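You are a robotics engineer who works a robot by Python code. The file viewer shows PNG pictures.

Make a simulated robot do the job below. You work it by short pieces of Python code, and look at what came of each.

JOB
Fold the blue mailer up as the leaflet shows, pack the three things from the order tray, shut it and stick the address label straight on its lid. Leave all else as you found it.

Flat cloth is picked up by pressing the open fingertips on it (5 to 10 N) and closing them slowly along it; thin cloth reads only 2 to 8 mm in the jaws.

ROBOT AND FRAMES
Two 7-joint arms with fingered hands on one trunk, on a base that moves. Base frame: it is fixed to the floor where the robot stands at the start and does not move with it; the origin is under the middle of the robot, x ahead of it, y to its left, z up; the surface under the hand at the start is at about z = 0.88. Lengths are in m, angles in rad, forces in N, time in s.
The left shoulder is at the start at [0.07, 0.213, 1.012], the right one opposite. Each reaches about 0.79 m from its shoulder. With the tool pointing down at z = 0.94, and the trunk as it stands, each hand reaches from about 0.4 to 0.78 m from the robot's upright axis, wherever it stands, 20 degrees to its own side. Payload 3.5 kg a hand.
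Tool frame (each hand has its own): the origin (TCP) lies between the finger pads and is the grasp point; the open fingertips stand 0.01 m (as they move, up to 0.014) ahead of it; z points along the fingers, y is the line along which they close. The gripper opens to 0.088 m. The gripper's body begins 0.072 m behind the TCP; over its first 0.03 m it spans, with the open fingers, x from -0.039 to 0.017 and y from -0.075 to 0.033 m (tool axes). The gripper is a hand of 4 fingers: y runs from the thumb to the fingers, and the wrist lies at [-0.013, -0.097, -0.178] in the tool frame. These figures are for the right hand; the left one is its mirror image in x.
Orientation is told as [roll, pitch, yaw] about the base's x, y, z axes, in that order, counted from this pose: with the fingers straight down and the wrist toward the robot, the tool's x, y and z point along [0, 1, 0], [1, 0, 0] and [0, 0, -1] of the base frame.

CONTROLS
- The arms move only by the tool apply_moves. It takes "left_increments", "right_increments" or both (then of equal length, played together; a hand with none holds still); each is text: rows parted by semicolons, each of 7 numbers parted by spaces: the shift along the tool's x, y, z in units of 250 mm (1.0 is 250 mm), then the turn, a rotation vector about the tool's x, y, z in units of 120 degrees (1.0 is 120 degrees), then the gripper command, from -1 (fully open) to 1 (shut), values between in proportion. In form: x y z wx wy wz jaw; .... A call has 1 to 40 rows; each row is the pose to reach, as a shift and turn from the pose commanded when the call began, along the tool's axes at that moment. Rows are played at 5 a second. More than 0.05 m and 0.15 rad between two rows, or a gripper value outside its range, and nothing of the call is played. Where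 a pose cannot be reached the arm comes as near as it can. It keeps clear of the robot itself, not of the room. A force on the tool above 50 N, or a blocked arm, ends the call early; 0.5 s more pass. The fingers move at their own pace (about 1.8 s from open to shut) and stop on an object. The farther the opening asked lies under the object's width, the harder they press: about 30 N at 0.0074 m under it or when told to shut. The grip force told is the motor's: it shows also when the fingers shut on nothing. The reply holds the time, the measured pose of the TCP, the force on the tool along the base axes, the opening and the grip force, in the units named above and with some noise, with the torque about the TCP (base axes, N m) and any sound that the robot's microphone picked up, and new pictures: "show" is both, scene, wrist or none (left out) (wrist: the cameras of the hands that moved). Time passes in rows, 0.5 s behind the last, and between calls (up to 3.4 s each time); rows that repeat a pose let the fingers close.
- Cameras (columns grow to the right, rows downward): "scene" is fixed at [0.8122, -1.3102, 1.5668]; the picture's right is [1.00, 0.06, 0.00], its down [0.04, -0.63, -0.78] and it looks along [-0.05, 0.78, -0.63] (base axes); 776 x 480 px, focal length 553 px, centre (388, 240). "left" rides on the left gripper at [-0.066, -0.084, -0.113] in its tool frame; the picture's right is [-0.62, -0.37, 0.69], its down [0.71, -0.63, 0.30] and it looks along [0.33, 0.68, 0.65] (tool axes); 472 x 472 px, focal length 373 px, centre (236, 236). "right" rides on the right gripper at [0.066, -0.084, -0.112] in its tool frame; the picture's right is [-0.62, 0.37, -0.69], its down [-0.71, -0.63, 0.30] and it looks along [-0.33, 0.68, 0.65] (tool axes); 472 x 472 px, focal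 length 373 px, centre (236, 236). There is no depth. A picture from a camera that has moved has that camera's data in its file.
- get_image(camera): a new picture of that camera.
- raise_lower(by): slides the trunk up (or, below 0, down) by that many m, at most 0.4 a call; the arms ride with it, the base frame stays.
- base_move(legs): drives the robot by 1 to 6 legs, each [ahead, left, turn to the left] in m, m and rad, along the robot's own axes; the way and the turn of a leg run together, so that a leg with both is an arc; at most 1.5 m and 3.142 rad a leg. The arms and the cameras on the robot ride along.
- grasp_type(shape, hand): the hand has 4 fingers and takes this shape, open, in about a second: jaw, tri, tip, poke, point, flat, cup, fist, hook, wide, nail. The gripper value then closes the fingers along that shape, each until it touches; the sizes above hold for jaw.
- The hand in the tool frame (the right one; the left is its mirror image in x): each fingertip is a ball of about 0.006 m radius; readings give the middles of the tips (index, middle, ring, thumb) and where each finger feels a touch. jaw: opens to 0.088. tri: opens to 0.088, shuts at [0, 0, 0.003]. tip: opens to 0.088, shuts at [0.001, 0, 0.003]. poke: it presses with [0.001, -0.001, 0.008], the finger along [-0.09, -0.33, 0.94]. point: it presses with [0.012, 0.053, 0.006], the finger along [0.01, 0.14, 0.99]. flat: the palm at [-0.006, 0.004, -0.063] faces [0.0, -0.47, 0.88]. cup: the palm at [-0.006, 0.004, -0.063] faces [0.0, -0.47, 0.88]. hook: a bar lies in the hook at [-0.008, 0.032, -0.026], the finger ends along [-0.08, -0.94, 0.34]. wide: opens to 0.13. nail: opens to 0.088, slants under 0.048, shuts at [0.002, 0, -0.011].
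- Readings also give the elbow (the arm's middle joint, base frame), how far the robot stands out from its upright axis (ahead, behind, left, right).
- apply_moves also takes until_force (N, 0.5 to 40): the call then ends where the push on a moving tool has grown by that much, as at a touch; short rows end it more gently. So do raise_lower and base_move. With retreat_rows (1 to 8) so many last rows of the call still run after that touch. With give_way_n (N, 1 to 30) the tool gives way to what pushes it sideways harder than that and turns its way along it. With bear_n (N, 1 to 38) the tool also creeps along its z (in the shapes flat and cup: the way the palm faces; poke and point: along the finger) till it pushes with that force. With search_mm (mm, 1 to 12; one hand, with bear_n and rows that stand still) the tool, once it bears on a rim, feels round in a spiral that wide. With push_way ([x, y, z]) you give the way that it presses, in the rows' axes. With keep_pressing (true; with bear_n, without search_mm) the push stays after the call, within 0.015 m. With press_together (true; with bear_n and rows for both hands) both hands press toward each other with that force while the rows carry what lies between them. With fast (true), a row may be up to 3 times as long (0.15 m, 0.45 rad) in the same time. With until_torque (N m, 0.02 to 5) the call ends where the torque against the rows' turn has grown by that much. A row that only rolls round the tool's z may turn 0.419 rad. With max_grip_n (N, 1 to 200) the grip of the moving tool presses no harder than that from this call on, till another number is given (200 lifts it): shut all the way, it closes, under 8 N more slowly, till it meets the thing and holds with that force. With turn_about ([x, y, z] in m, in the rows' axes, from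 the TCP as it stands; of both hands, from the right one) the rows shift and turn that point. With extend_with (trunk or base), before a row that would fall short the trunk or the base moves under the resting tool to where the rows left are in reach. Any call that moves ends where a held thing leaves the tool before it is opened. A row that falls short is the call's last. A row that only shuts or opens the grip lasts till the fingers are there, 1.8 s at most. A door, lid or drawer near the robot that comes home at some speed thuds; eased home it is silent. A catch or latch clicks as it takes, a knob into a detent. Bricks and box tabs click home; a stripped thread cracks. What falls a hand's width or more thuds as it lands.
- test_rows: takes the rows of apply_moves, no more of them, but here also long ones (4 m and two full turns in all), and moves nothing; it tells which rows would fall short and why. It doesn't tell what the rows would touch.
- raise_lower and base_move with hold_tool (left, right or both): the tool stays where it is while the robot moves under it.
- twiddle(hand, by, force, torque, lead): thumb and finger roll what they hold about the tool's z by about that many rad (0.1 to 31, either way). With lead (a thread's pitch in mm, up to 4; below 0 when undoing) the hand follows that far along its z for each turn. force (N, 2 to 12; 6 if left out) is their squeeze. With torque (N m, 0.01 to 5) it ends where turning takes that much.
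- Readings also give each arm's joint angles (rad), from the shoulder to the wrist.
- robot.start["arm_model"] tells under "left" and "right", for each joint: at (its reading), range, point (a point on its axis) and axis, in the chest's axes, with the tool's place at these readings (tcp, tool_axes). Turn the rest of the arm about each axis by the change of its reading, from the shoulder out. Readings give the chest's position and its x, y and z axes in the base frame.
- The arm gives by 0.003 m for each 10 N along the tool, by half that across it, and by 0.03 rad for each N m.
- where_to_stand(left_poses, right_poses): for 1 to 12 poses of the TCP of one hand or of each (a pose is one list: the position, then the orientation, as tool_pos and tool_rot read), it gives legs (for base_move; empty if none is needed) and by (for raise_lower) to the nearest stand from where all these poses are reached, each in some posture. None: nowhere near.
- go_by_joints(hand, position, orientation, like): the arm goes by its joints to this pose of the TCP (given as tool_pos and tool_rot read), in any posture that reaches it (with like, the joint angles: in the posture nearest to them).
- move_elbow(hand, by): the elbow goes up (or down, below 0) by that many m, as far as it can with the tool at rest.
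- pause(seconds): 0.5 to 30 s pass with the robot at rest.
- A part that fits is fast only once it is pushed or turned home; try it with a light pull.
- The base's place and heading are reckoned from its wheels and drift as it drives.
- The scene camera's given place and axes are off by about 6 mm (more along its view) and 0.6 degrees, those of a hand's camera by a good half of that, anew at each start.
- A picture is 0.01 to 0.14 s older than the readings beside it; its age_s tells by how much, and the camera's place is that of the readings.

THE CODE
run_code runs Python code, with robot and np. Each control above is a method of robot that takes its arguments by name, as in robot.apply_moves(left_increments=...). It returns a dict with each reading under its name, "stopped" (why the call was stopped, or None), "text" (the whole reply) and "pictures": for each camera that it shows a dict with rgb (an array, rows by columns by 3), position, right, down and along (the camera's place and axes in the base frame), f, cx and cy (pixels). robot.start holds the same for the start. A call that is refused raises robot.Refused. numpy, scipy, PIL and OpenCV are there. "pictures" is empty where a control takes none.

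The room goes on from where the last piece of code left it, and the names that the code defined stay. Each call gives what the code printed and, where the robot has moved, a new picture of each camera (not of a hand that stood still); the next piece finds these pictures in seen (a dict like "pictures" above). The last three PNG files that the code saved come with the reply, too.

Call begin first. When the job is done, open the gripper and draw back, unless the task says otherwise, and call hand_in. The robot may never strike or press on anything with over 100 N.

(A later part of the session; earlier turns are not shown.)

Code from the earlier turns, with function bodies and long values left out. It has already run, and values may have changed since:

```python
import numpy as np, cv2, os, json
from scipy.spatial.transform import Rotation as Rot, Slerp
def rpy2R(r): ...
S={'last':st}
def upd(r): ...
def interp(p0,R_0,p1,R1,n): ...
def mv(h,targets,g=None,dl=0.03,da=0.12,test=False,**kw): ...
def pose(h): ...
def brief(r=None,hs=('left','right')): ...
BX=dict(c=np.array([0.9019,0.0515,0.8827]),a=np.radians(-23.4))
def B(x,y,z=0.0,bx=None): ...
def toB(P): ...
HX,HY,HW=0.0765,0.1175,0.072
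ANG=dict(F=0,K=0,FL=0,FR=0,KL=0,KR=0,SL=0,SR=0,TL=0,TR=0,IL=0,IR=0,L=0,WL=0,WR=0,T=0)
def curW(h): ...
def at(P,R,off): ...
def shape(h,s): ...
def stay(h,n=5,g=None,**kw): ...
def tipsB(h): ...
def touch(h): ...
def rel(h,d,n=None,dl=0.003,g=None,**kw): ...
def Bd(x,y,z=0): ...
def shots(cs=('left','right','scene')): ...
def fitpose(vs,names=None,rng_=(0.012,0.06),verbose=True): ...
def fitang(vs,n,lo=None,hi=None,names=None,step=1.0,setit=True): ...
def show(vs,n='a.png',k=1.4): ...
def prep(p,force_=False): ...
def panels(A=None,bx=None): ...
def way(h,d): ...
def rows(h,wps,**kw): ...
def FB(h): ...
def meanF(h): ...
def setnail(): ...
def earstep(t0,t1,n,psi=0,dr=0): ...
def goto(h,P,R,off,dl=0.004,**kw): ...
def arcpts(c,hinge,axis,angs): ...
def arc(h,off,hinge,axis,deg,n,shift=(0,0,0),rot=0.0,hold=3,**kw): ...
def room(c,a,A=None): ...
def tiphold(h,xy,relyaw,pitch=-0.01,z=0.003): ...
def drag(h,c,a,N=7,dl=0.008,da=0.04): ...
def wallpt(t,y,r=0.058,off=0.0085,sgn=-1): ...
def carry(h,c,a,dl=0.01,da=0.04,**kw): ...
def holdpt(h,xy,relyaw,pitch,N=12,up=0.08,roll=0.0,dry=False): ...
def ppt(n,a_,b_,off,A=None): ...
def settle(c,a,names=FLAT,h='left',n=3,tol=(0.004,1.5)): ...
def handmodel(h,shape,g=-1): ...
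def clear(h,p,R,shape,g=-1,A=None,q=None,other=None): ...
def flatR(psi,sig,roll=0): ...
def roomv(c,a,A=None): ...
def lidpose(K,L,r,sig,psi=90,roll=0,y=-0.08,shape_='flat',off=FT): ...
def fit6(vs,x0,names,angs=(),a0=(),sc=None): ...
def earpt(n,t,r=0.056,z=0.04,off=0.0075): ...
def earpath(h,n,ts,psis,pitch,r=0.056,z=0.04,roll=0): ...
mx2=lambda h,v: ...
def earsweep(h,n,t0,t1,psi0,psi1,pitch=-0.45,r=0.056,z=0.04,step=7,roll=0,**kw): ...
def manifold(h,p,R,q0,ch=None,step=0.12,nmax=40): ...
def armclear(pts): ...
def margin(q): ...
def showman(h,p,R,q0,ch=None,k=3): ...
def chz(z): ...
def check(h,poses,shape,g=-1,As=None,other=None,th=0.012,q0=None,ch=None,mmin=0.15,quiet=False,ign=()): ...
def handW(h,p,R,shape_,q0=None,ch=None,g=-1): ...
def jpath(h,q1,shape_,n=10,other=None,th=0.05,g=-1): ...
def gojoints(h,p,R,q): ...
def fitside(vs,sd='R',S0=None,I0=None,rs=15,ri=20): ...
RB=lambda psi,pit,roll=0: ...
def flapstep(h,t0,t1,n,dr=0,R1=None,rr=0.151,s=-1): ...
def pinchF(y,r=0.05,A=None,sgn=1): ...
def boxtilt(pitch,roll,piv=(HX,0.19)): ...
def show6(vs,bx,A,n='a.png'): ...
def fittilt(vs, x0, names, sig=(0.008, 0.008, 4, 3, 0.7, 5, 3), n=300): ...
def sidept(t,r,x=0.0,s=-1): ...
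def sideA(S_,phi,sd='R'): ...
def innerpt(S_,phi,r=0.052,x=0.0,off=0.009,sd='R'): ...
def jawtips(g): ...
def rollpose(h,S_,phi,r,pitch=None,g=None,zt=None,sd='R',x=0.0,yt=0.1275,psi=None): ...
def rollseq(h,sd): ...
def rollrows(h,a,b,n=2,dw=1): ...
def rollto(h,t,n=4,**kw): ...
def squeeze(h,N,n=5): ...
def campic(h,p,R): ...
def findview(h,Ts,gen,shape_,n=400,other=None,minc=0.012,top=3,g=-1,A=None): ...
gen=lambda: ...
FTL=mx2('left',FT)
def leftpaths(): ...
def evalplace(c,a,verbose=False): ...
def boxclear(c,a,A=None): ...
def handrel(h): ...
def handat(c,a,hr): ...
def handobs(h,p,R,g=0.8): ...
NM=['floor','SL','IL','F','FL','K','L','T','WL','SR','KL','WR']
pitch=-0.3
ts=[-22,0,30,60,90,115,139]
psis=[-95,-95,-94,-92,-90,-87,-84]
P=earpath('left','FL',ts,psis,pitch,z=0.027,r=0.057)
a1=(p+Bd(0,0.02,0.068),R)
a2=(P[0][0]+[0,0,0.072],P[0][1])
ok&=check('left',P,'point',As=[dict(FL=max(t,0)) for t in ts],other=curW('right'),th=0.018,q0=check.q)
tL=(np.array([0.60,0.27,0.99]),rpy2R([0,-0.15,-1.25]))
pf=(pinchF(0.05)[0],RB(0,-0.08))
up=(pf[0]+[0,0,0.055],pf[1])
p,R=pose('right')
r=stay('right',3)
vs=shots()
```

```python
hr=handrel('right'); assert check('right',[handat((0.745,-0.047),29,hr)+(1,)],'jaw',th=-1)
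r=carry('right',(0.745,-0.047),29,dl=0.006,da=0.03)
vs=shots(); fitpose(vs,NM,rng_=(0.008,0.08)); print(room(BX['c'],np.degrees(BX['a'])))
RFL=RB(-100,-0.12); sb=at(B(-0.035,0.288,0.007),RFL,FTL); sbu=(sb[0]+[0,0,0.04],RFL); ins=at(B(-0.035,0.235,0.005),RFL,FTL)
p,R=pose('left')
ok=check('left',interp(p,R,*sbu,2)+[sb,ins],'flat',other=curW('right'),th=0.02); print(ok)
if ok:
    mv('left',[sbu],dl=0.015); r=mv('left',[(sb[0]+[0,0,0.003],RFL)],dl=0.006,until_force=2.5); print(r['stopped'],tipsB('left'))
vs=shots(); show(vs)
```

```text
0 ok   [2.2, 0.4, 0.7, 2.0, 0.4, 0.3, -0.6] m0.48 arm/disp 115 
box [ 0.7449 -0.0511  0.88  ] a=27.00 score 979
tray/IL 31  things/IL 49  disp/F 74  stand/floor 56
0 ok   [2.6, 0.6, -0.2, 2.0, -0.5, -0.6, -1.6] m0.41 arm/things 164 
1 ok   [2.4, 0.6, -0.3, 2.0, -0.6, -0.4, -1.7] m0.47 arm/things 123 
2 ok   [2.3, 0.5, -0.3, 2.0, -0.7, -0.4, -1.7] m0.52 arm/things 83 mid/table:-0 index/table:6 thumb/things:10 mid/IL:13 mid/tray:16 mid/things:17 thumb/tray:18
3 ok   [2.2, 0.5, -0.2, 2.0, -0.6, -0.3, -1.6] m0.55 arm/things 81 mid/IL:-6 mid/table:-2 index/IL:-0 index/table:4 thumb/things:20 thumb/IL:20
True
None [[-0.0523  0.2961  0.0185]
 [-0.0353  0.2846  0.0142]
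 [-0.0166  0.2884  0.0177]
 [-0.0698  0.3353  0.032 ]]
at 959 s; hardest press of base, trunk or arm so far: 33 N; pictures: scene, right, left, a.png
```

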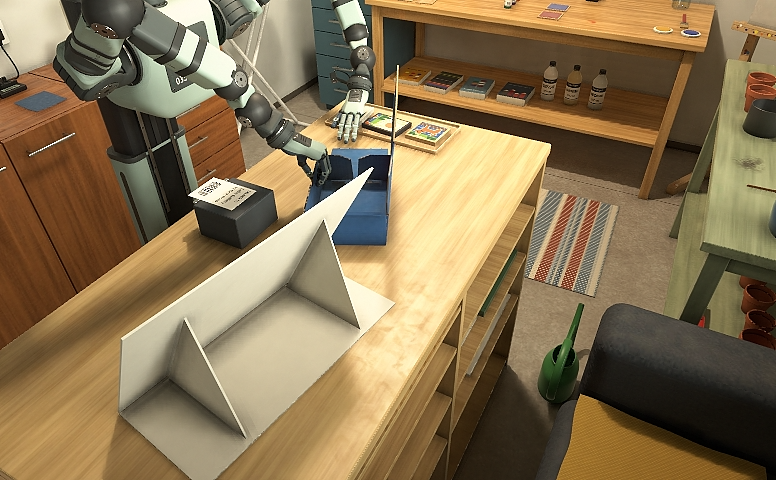

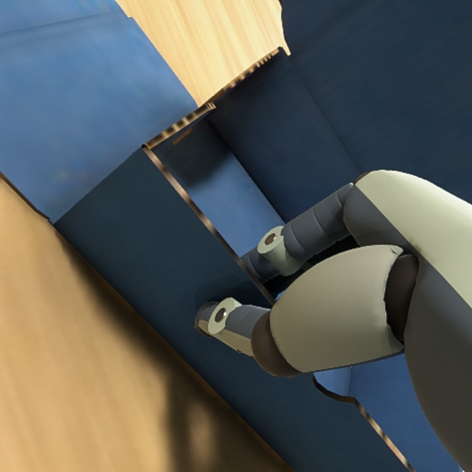

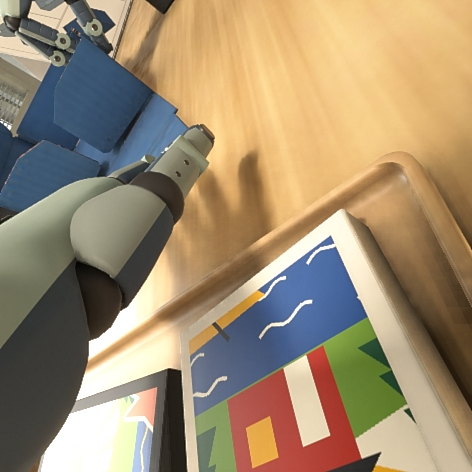

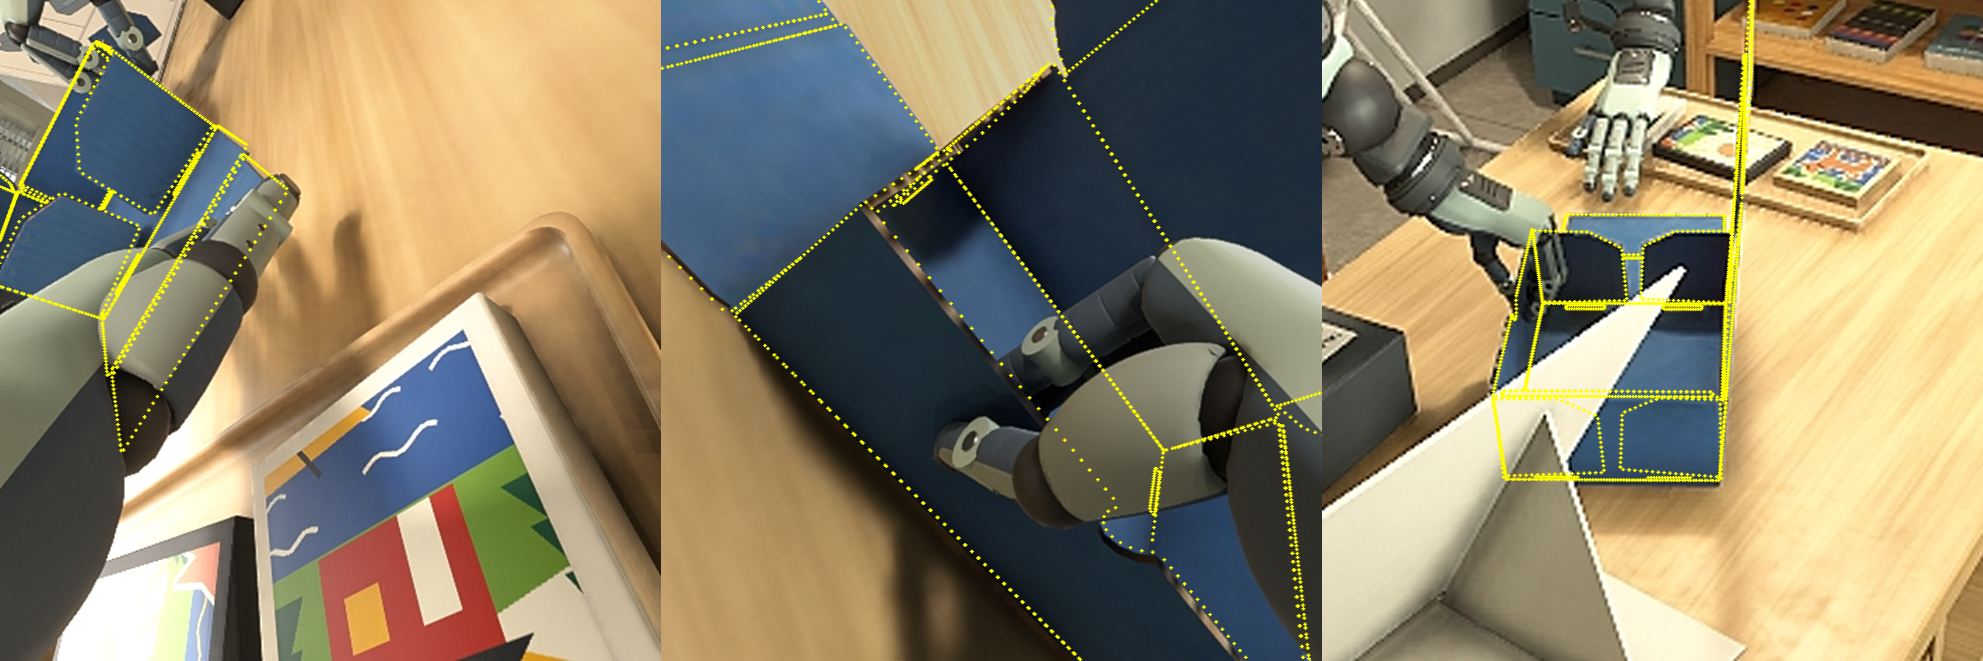

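```python
pf=pose('right'); Rr,O=boxtilt(13.5,0,piv=(HX,0)); tl=(O+Rr@(pf[0]-O),Rot.from_rotvec(Bd(0,1,0)*0.19).as_matrix()@pf[1])
assert check('right',[tl+(1,)],'jaw',th=-1)
r=mv('right',[tl],dl=0.005); r=stay('right',2)
vs=shots(); bx,A=fittilt(vs,[0.002,0.001,0,13,0,87,85],['floor','SL','SR','IL','F','K','L','T','WL','KL','FL','WR'],sig=(0.005,0.005,3,1.5,0.5,2,1.5),n=150)
show6(vs,bx,A); PN=panels(A,bx); (O_,R_),poly=PN['IL']
for b in (-0.072,0,0.072): print(np.round(toB(O_+R_@np.array([0.071,b,-0.003])),4))
print(tipsB('left'))
```

```text
0 ok   [2.3, 0.3, 0.7, 1.8, 0.5, -0.1, -0.5] m0.68 arm/disp 170 
score 871 [ 2.30000e-03  3.00000e-04 -1.14660e+00  1.26118e+01 -0.00000e+00
  8.68290e+01  8.53992e+01]
[0.0772 0.2658 0.0007]
[0.0069 0.2672 0.0164]
[-0.0633  0.2686  0.0321]
[[-0.0524  0.2962  0.0185]
 [-0.0354  0.2847  0.0142]
 [-0.0167  0.2885  0.0177]
 [-0.0699  0.3354  0.032 ]]
at 962 s; hardest press of base, trunk or arm so far: 33 N; pictures: scene, right, a.png
```

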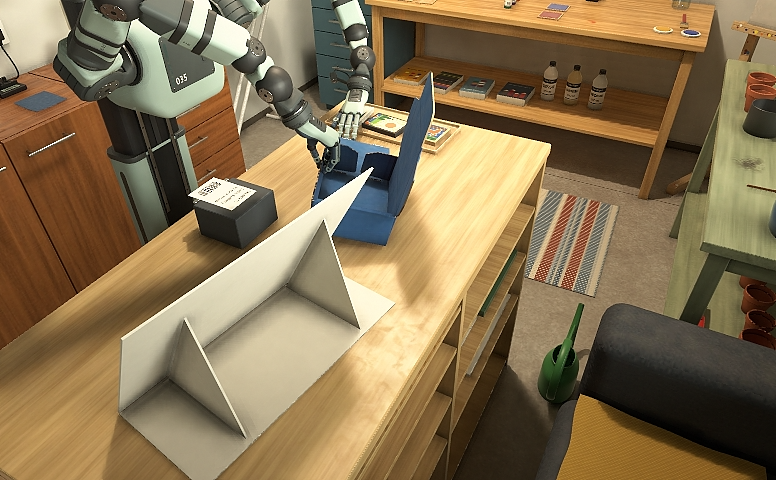

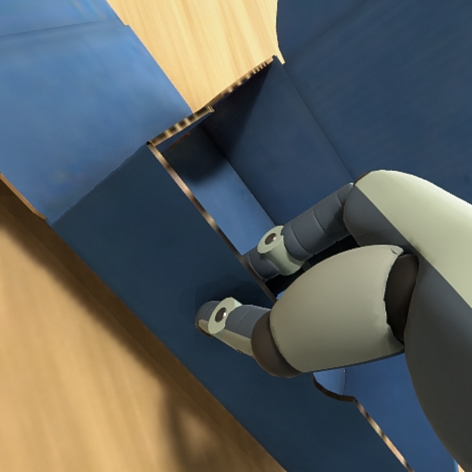

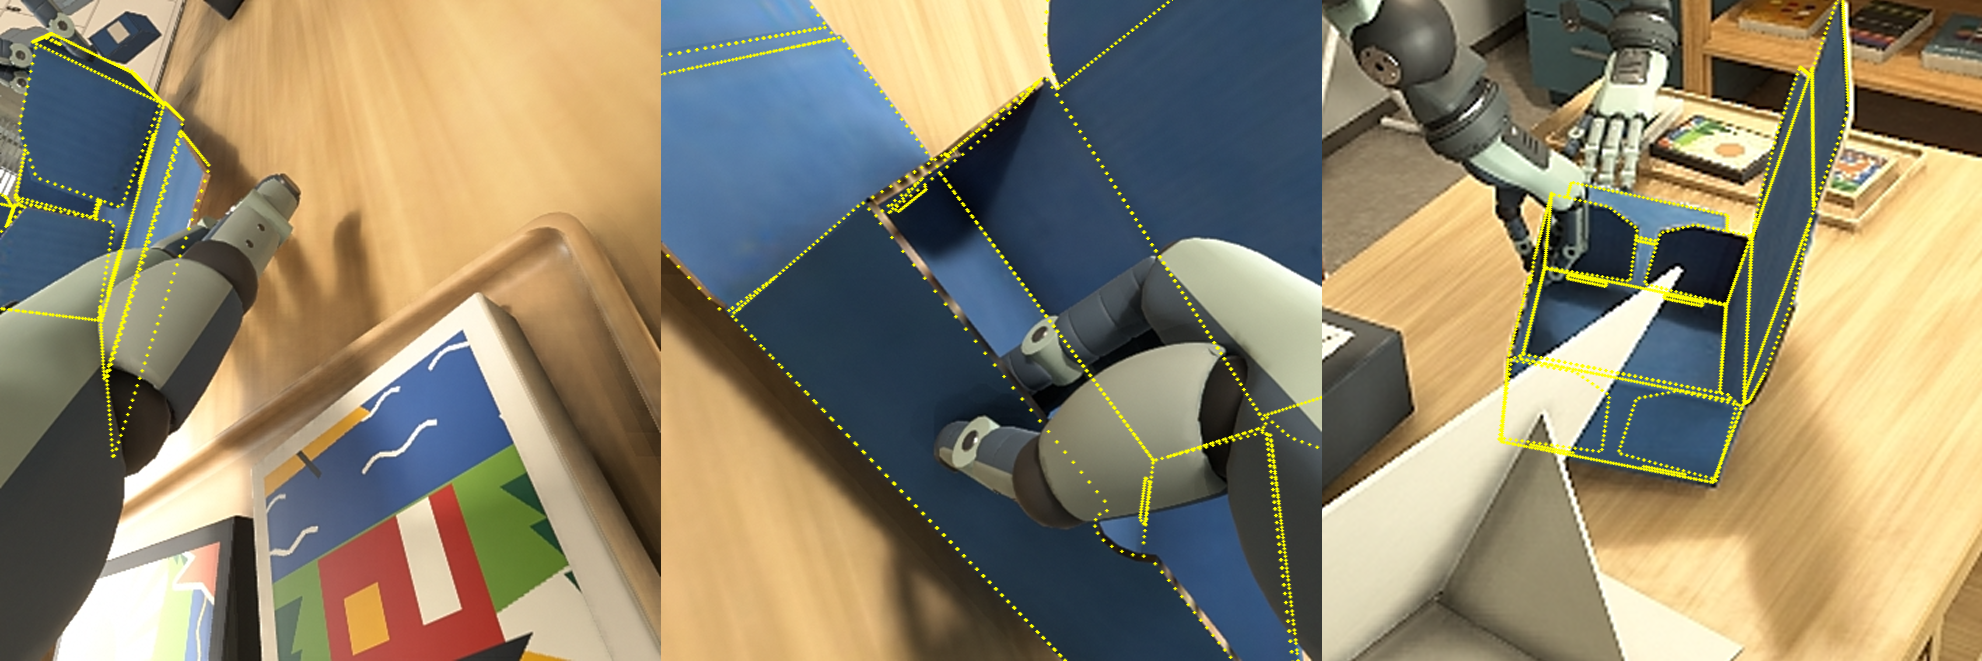

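```python
r=rel('left',Bd(-0.007,-0.008,-0.006),dl=0.004); print(tipsB('left')[:3],FB('left'))
r=rel('left',Bd(0,-0.036,0.0),dl=0.004); print(r['stopped'],tipsB('left')[:3],FB('left'),touch('left'))
r=mv('right',[pf],dl=0.005); r=stay('right',2)
vs=shots(); ANG.update(SL=12,TL=1,IL=1); fitpose(vs,['floor','SR','F','FL','K','L','T','WL','KL','WR'],rng_=(0.006,0.08)); fitside(vs,'L',13,3,8,9); show(vs); print(tipsB('left')[:3],touch('left'))
```

```text
[[-0.0576  0.2875  0.0128]
 [-0.0406  0.276   0.0085]
 [-0.0219  0.2798  0.012 ]] [0.7 0.3 0. ]
None [[-0.0588  0.2522  0.0144]
 [-0.0408  0.2437  0.006 ]
 [-0.0227  0.2448  0.0126]] [0.1 0.4 0.6] left_touch: [-, [0.0086, 0.0856, -0.0066], -, -]
box [ 0.7446 -0.0506  0.88  ] a=26.80 score 739
side S=13.8 T+I=1.6 score 92/75
[[-0.0592  0.2508  0.0138]
 [-0.0426  0.2385  0.0104]
 [-0.0228  0.2434  0.0135]] left_touch: [-, -, [0.0238, 0.062, -0.0527], -]
at 968 s; hardest press of base, trunk or arm so far: 33 N; pictures: scene, right, left, a.png
```

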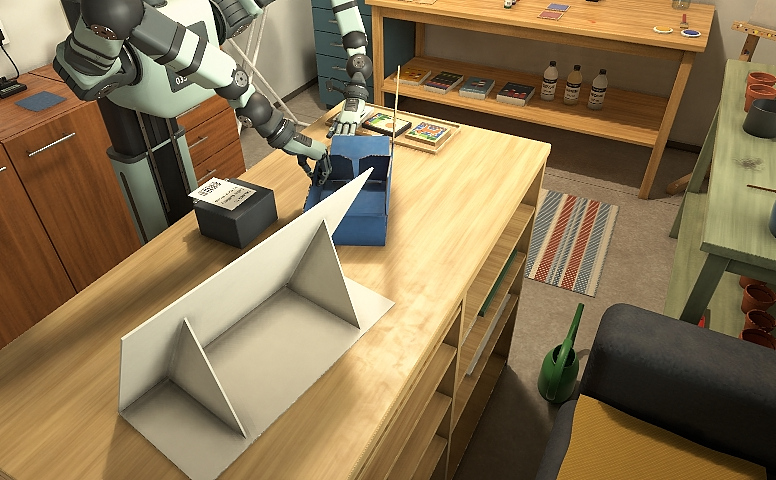

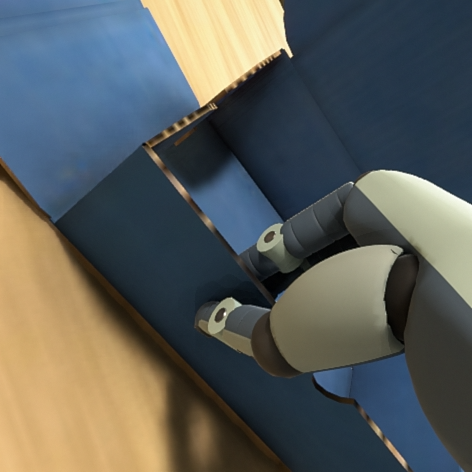

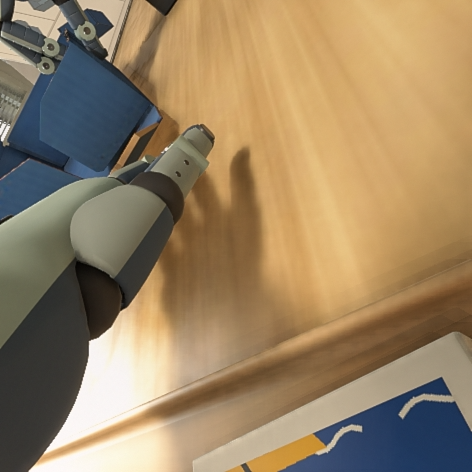

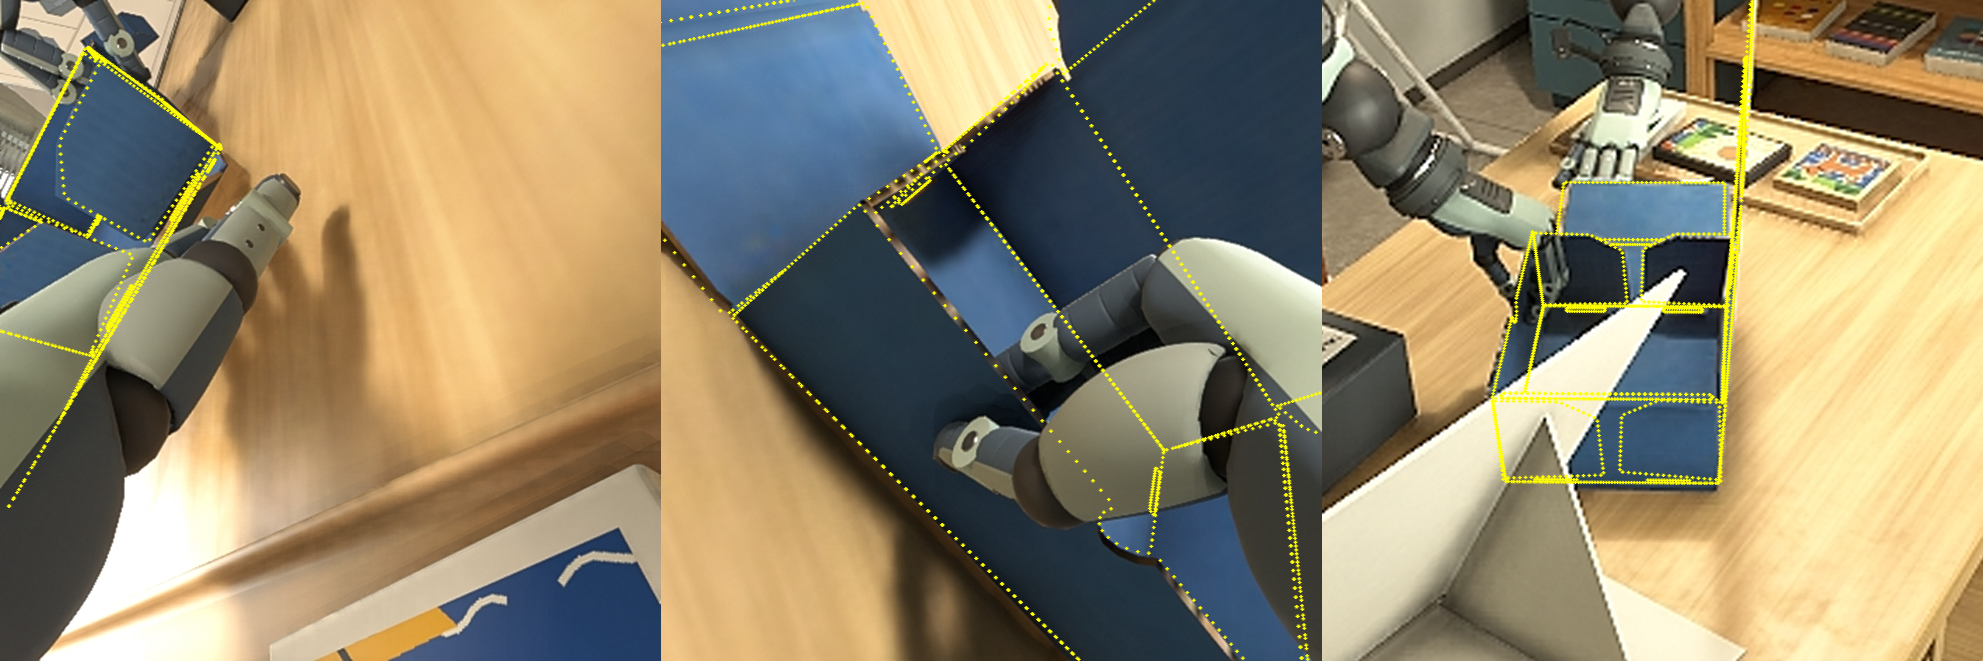

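```python
PLn=[(18,0.114,-0.038,-99),(35,0.106,-0.035,-97),(55,0.098,-0.033,-95)]
ps=[at(sidept(t,r,x,1),RB(psi,-0.12),FTL) for t,r,x,psi in PLn]; bk=[at(sidept(t,0.105,-0.02,1),RB(-95,-0.12),FTL) for t in (38,22)]
assert check('left',ps+bk,'flat',As=[dict(SL=t+8,TL=0,IL=0) for t in (18,35,55,38,30)],other=curW('right'),th=0.015)
r=mv('left',ps,dl=0.007); r=stay('left',2); print(tipsB('left')[:3],FB('left')); r=mv('left',bk,dl=0.007)
r=stay('right',4,0.1,max_grip_n=200); r=rel('right',[0,0,0.065],dl=0.012); shape('right','point')
vs=shots(); ANG.update(SL=37,TL=0,IL=0); fitpose(vs,['floor','SR','F','FL','K','L','T','WL','KL','WR'],rng_=(0.006,0.08)); fitside(vs,'L',37,0,8,6); show(vs)
hp=holdpt('right',(0.018,-0.03),-0.1,0.06,dry=True); p,R=pose('right'); up=(hp[0]+[0,0,0.10],hp[1])
print(check('right',interp(p,R,*up,2)+[(hp[0]+[0,0,0.05],hp[1]),hp],'point',th=0.015))
```

```text
0 ok   [2.4, 0.6, -0.0, 2.0, -0.4, -0.3, -1.6] m0.48 arm/things 112 index/IL:2 mid/IL:2
1 ok   [2.4, 0.6, 0.0, 2.1, -0.3, -0.3, -1.5] m0.46 arm/things 138 mid/IL:8 index/IL:11
2 ok   [2.4, 0.5, 0.1, 2.1, -0.3, -0.3, -1.4] m0.46 arm/things 157 mid/IL:7 index/IL:12 mid/TL:14
3 ok   [2.4, 0.6, 0.1, 2.0, -0.3, -0.3, -1.5] m0.49 arm/things 142 mid/IL:8 index/IL:11
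4 ok   [2.3, 0.6, 0.0, 2.0, -0.3, -0.3, -1.5] m0.50 arm/things 117 
[[-0.0538  0.1817  0.0894]
 [-0.0356  0.1699  0.0887]
 [-0.0176  0.1793  0.0848]] [-0.   1.7 -0.1]
box [ 0.7444 -0.0554  0.88  ] a=24.16 score 864
side S=32.5 T+I=1.7 score 92/69
0 ok   [2.4, 0.4, 0.7, 1.9, 0.5, 0.0, -0.5] m0.61 arm/disp 180 
1 ok   [2.3, 0.4, 0.7, 1.7, 0.6, -0.1, -0.6] m0.70 arm/disp 185 
2 ok   [2.1, 0.4, 0.8, 1.7, 0.6, 0.0, -0.6] m0.82 arm/disp 135 
3 ok   [2.0, 0.4, 0.8, 1.6, 0.6, 0.1, -0.7] m0.83 arm/disp 86 index/floor:-2 index/table:2 thumb/F:12
True
at 981 s; hardest press of base, trunk or arm so far: 33 N; pictures: scene, right, left, a.png
```

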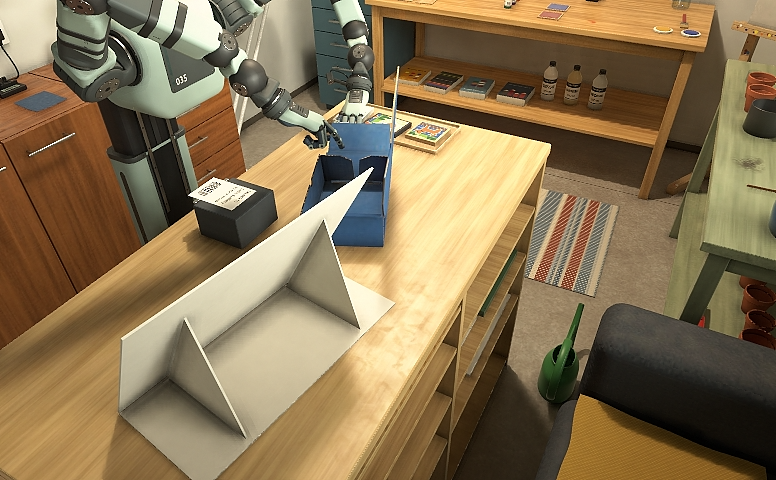

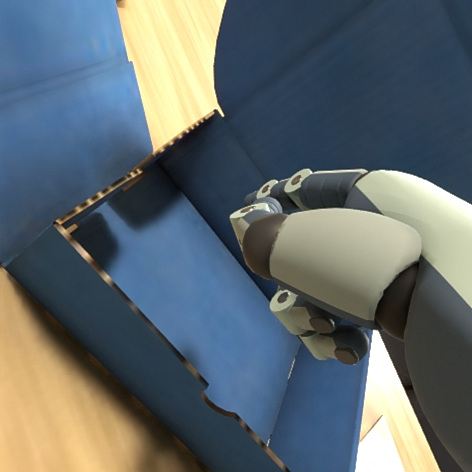

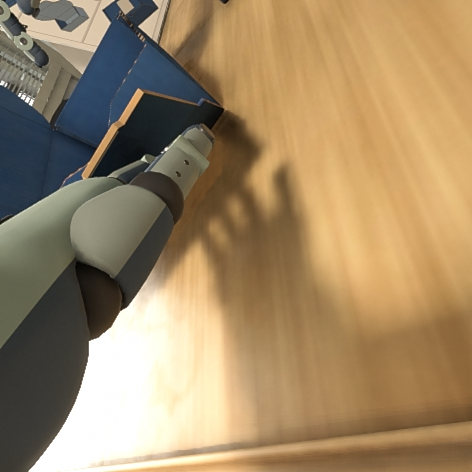

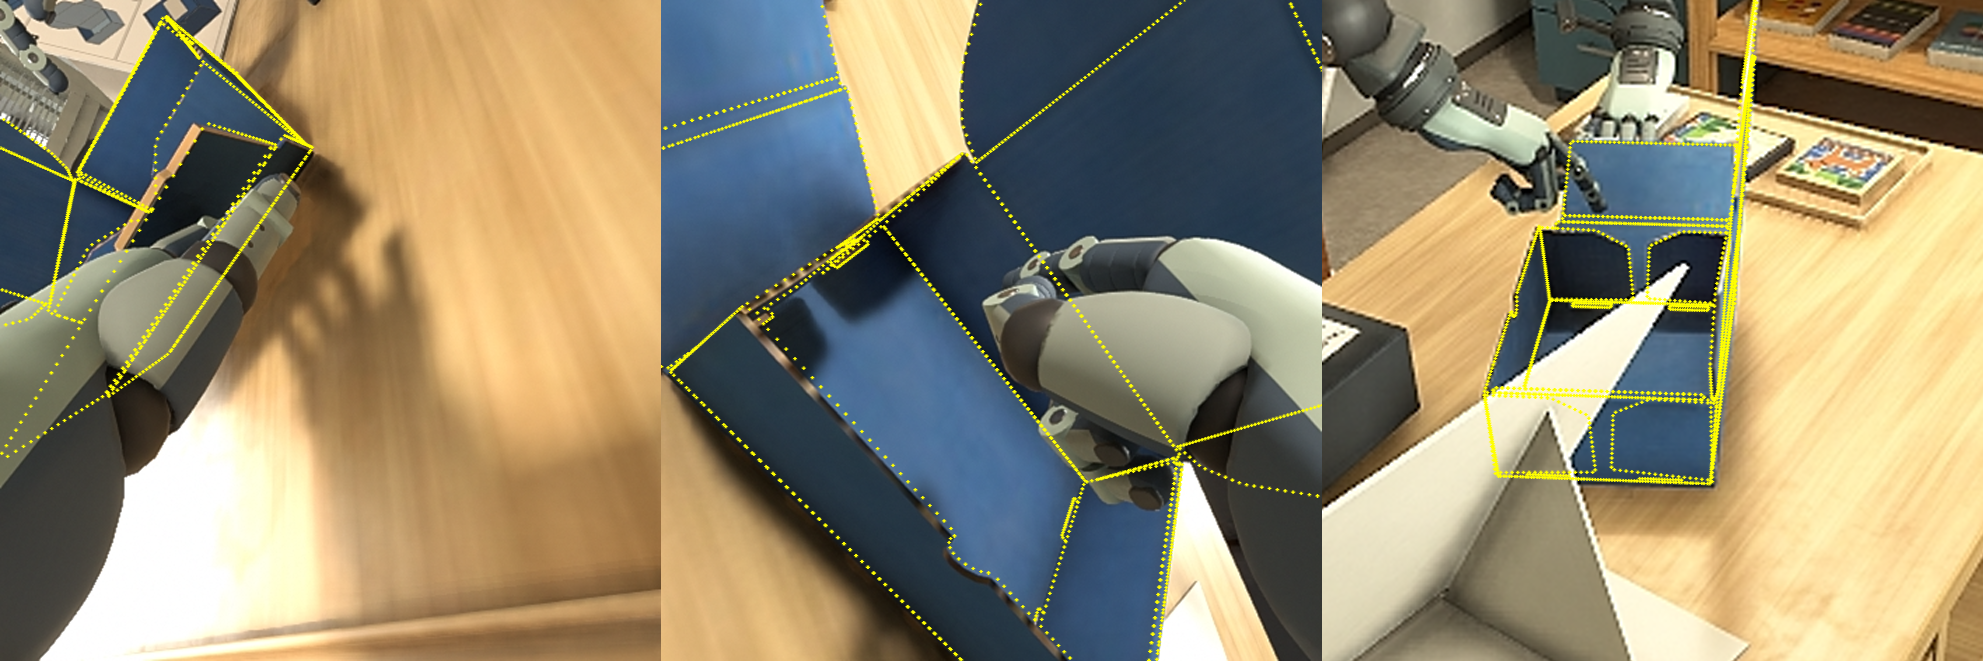

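```python
upd(robot.pause(seconds=0.8)); print(S['last']['right_fingertips'])
holdpt('right',(0.018,-0.03),-0.1,0.06,N=17,up=0.10)
vs=shots(); fitpose(vs,['floor','SR','F','FL','K','L','T','WL','KL','WR','SL'],rng_=(0.004,0.03))
SQ1=[(35,0,0.034),(50,5,0.04),(70,10,0.046),(86,16,0.05),(90,40,0.05),(90,60,0.05),(90,76,0.05)]
ps=[at(innerpt(s,f,r_,x=-0.005,sd='L'),RB(-93,pt_),FTL) for (s,f,r_),pt_ in zip(SQ1,(-0.12,-0.12,-0.12,-0.1,-0.05,0,0.05))]
for t in ps: print(np.round(toB(t[0]+t[1]@FTL),4),end=' ')
print()
if check('left',ps,'flat',As=[sideA(s,f,'L') for s,f,_ in SQ1],other=curW('right'),th=0.015):
    r=mv('left',ps[:4],dl=0.007); r=stay('left',2); print(tipsB('left')[1],meanF('left'),touch('left'))
    r=mv('left',ps[4:],dl=0.006); r=stay('left',3); print(tipsB('left')[1],meanF('left'),touch('left'))
vs=shots(); fitside(vs,'L',90,75,6,18); show(vs)
```

```text
[[0.0118, 0.0518, -0.0005], [-0.0078, -0.0054, -0.0482], [-0.021, -0.0085, -0.0521], [0.0147, 0.0256, -0.0233]]
hold [ 0.025  -0.0294  0.0057] [-4.  -0.3 13. ]
box [ 0.7497 -0.0523  0.88  ] a=24.05 score 725
[-0.005   0.2156  0.0603] [-0.005   0.1987  0.0913] [-0.005   0.161   0.1212] [-0.005   0.1206  0.1327] [-0.005   0.0901  0.1258] [-0.005   0.0756  0.114 ] [-0.005   0.0673  0.1016] 
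0 ok   [2.3, 0.6, 0.1, 1.9, -0.3, -0.4, -1.5] m0.62 arm/things 136 index/IL:-0 mid/IL:0 thumb/IL:12
1 ok   [2.4, 0.6, 0.1, 1.9, -0.3, -0.4, -1.4] m0.55 arm/things 167 mid/IL:1 index/IL:5
2 ok   [2.4, 0.5, 0.2, 1.9, -0.2, -0.4, -1.3] m0.54 arm/things 197 mid/IL:1 index/IL:8
3 ok   [2.4, 0.5, 0.4, 1.8, -0.1, -0.4, -1.2] m0.58 arm/things 214 mid/IL:2 index/IL:10
4 ok   [2.3, 0.4, 0.5, 1.7, -0.0, -0.5, -1.2] m0.64 arm/things 222 mid/IL:1 index/IL:11
5 ok   [2.3, 0.4, 0.6, 1.7, 0.1, -0.5, -1.2] m0.69 arm/things 226 mid/IL:1 index/IL:10
6 ok   [2.2, 0.3, 0.6, 1.6, 0.2, -0.5, -1.2] m0.73 arm/things 228 mid/IL:2 index/IL:9
[-0.0033  0.1165  0.1371] [-0.2  0.6 -0. ] left_touch: [-, [0.0127, 0.0958, -0.0167], -, -]
[-0.0043  0.0644  0.1092] [0.3 1.5 1.5] left_touch: [-, [0.0102, 0.0929, -0.013], -, -]
side S=87.3 T+I=65.5 score 122/101
at 999 s; hardest press of base, trunk or arm so far: 33 N; pictures: scene, right, left, a.png
```

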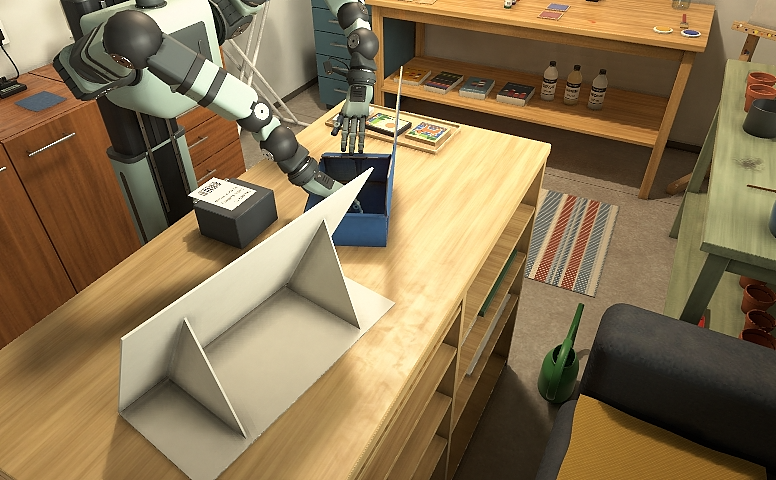

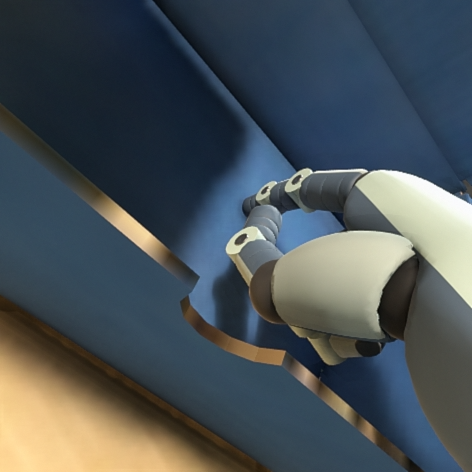

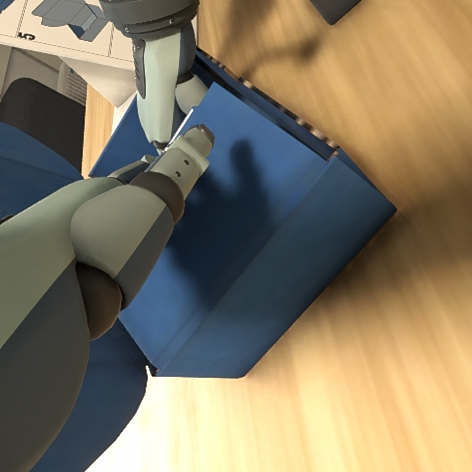

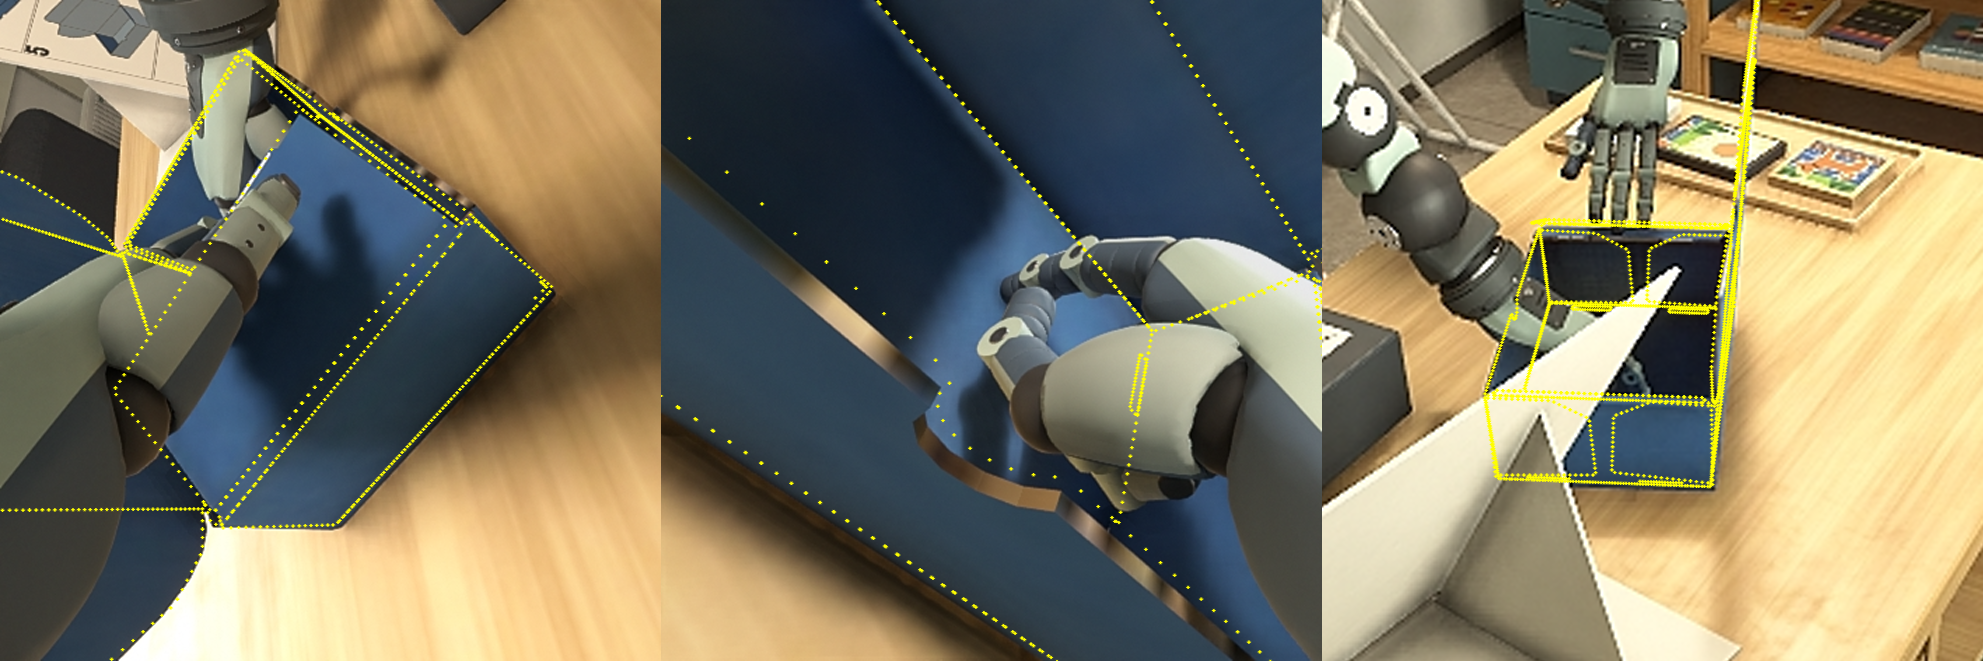

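```python
bk=ps[5:1:-1]+[at(B(-0.005,0.195,0.125),RB(-93,-0.15),FTL),at(B(-0.005,0.215,0.14),RB(-92,-0.25),FTL)]
r=mv('left',bk,dl=0.01); shape('left','jaw'); upd(robot.pause(seconds=0.6)); print(tipsB('left'))
vs=shots(); ANG.update(sideA(61,36,'L')); fitpose(vs,['floor','SR','F','K','L','T','WL','WR'],rng_=(0.006,0.03)); fitside(vs,'L',61,36,10,18); fitang(vs,'F',80,95); show(vs)
```

```text
[[-0.0195  0.2471  0.1149]
 [-0.0047  0.2447  0.1142]
 [ 0.0092  0.2446  0.1174]
 [-0.01    0.3436  0.0921]]
box [ 0.7477 -0.0485  0.88  ] a=23.65 score 569
side S=66.5 T+I=36.8 score 161/138
F=86.0 (107/87);
at 1004 s; hardest press of base, trunk or arm so far: 33 N; pictures: scene, right, left, a.png
```

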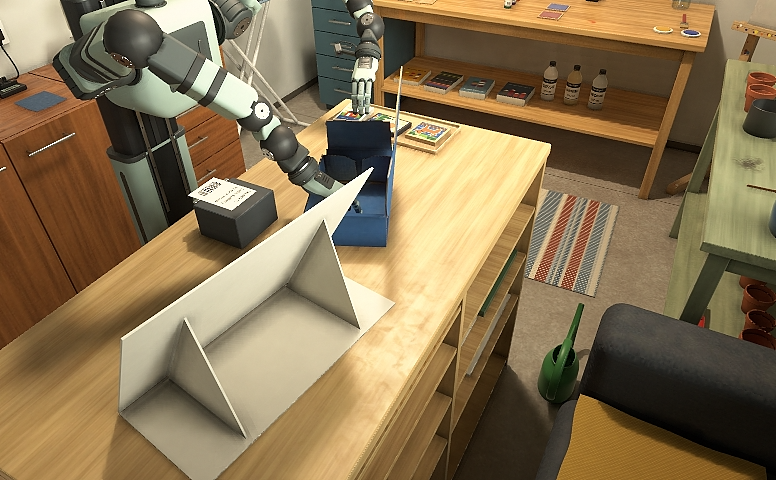

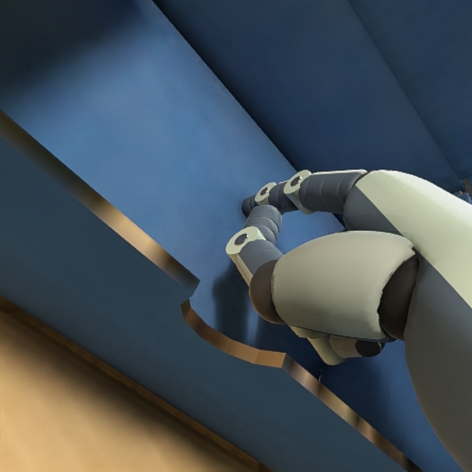

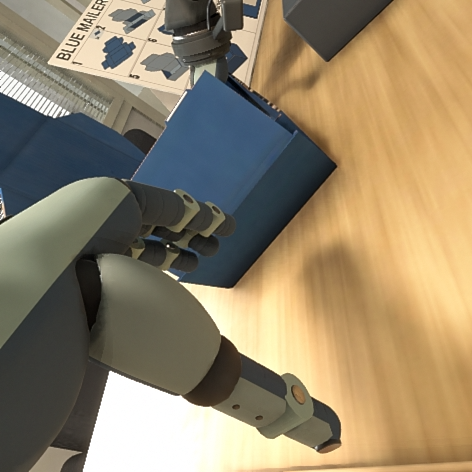

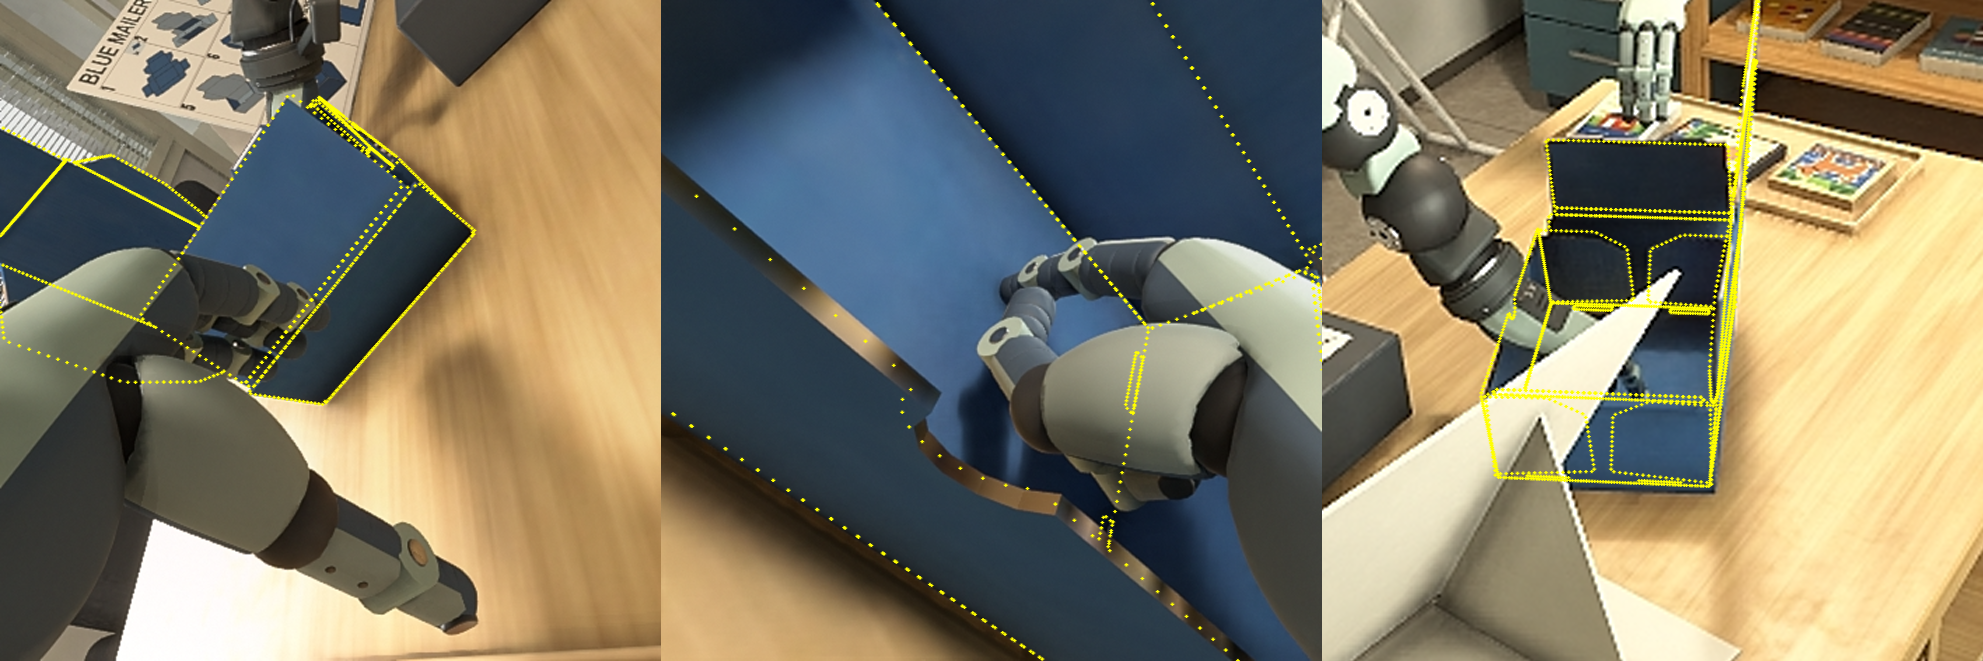

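```python
h='left'
ps=[rollpose(h,66,37,0.05,-0.35,-1,sd='L'),rollpose(h,77,47,0.05,-0.4,-1,sd='L'),rollpose(h,90,60,0.05,-0.5,-1,sd='L'),rollpose(h,90,75,0.05,-0.57,-0.85,sd='L')]
ps2=[rollpose(h,90,phi,r_,zt=zt,yt=0.128,sd='L') for phi,r_,zt in ((90,0.049,0.046),(105,0.048,0.046),(120,0.047,0.046),(135,0.046,0.045))]
pre=(ps[0][0]+Bd(0,0.015,0),ps[0][1],-1)
assert check(h,[pre]+ps+ps2,'jaw',As=[sideA(*s,'L') for s in ((66,37),(66,37),(77,47),(90,60),(90,75),(90,90),(90,105),(90,120),(90,135))],other=curW('right'),th=0.008)
r=mv(h,[pre],dl=0.012,max_grip_n=3); r=mv(h,ps,dl=0.006); print(tipsB(h)[[1,3]],FB(h),touch(h))
for t in ps2:
    r=rollto(h,t,max_grip_n=3)
    if np.linalg.norm(FB(h))>8: break
vs=shots(); fitside(vs,'L',88,135,8,18); show(vs)
```

```text
0 ok   [2.3, 0.6, 0.3, 1.8, -0.3, -0.4, -1.3] m0.64 arm/things 180 
1 ok   [2.3, 0.6, 0.4, 1.8, -0.3, -0.3, -1.3] m0.68 arm/things 180 index/IL:1 mid/IL:1
2 ok   [2.2, 0.6, 0.5, 1.8, -0.3, -0.3, -1.3] m0.75 arm/things 171 index/IL:2 mid/IL:2
3 ok   [2.0, 0.6, 0.6, 1.7, -0.4, -0.2, -1.3] m0.83 arm/things 142 index/IL:1 mid/IL:1
4 ok   [1.9, 0.6, 0.6, 1.6, -0.5, -0.2, -1.4] m0.87 arm/things 119 mid/IL:2 index/IL:2
5 ok   [1.9, 0.5, 0.6, 1.6, -0.5, -0.2, -1.4] m0.91 arm/things 107 index/IL:2 mid/IL:2 thumb/SL:4
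6 ok   [2.0, 0.5, 0.6, 1.6, -0.3, -0.2, -1.3] m0.86 arm/things 134 index/IL:1 mid/IL:1 thumb/SL:4
7 ok   [2.0, 0.4, 0.6, 1.6, -0.2, -0.3, -1.2] m0.79 arm/things 159 mid/IL:1 index/IL:1 thumb/SL:4
8 ok   [2.0, 0.3, 0.6, 1.5, -0.0, -0.3, -1.2] m0.71 arm/table 176 mid/IL:1 index/IL:1 thumb/SL:4
[[0.009  0.0681 0.1035]
 [0.0003 0.1485 0.0528]] [0.7 1.2 1.2] left_touch: [-, [0.0097, 0.0475, 0.0088], -, -]
ok gap 0.0671 gf 2.8 f [0.0635 0.09  ] th [0.1242 0.0484] F [0.6 0.7 2.6] [0.5 0.3 1.9] left_touch: [[-0.0052, 0.0372, 0.0084], [0.0107, 0.0395, 0.0108], -, -]
ok gap 0.0670 gf 2.9 f [0.0601 0.0797] th [0.1261 0.0474] F [-0.6  1.   1.4] [-0.2  0.6  1.6] left_touch: [[-0.006, 0.0362, 0.0077], -, -, -]
ok gap 0.0671 gf 2.4 f [0.0595 0.0646] th [0.1301 0.0444] F [-0.7 -0.6  1.8] [-0.1  0.4  1.8] left_touch: [[-0.0043, 0.0363, 0.008], -, -, -]
ok gap 0.0671 gf 3.1 f [0.0612 0.0546] th [0.134  0.0444] F [-0.  -0.3  2.9] [-0.2  0.3  2.1] left_touch: [[-0.0049, 0.036, 0.0066], -, -, -]
side S=89.7 T+I=128.1 score 105/83
at 1020 s; hardest press of base, trunk or arm so far: 33 N; pictures: scene, left, a.png
```

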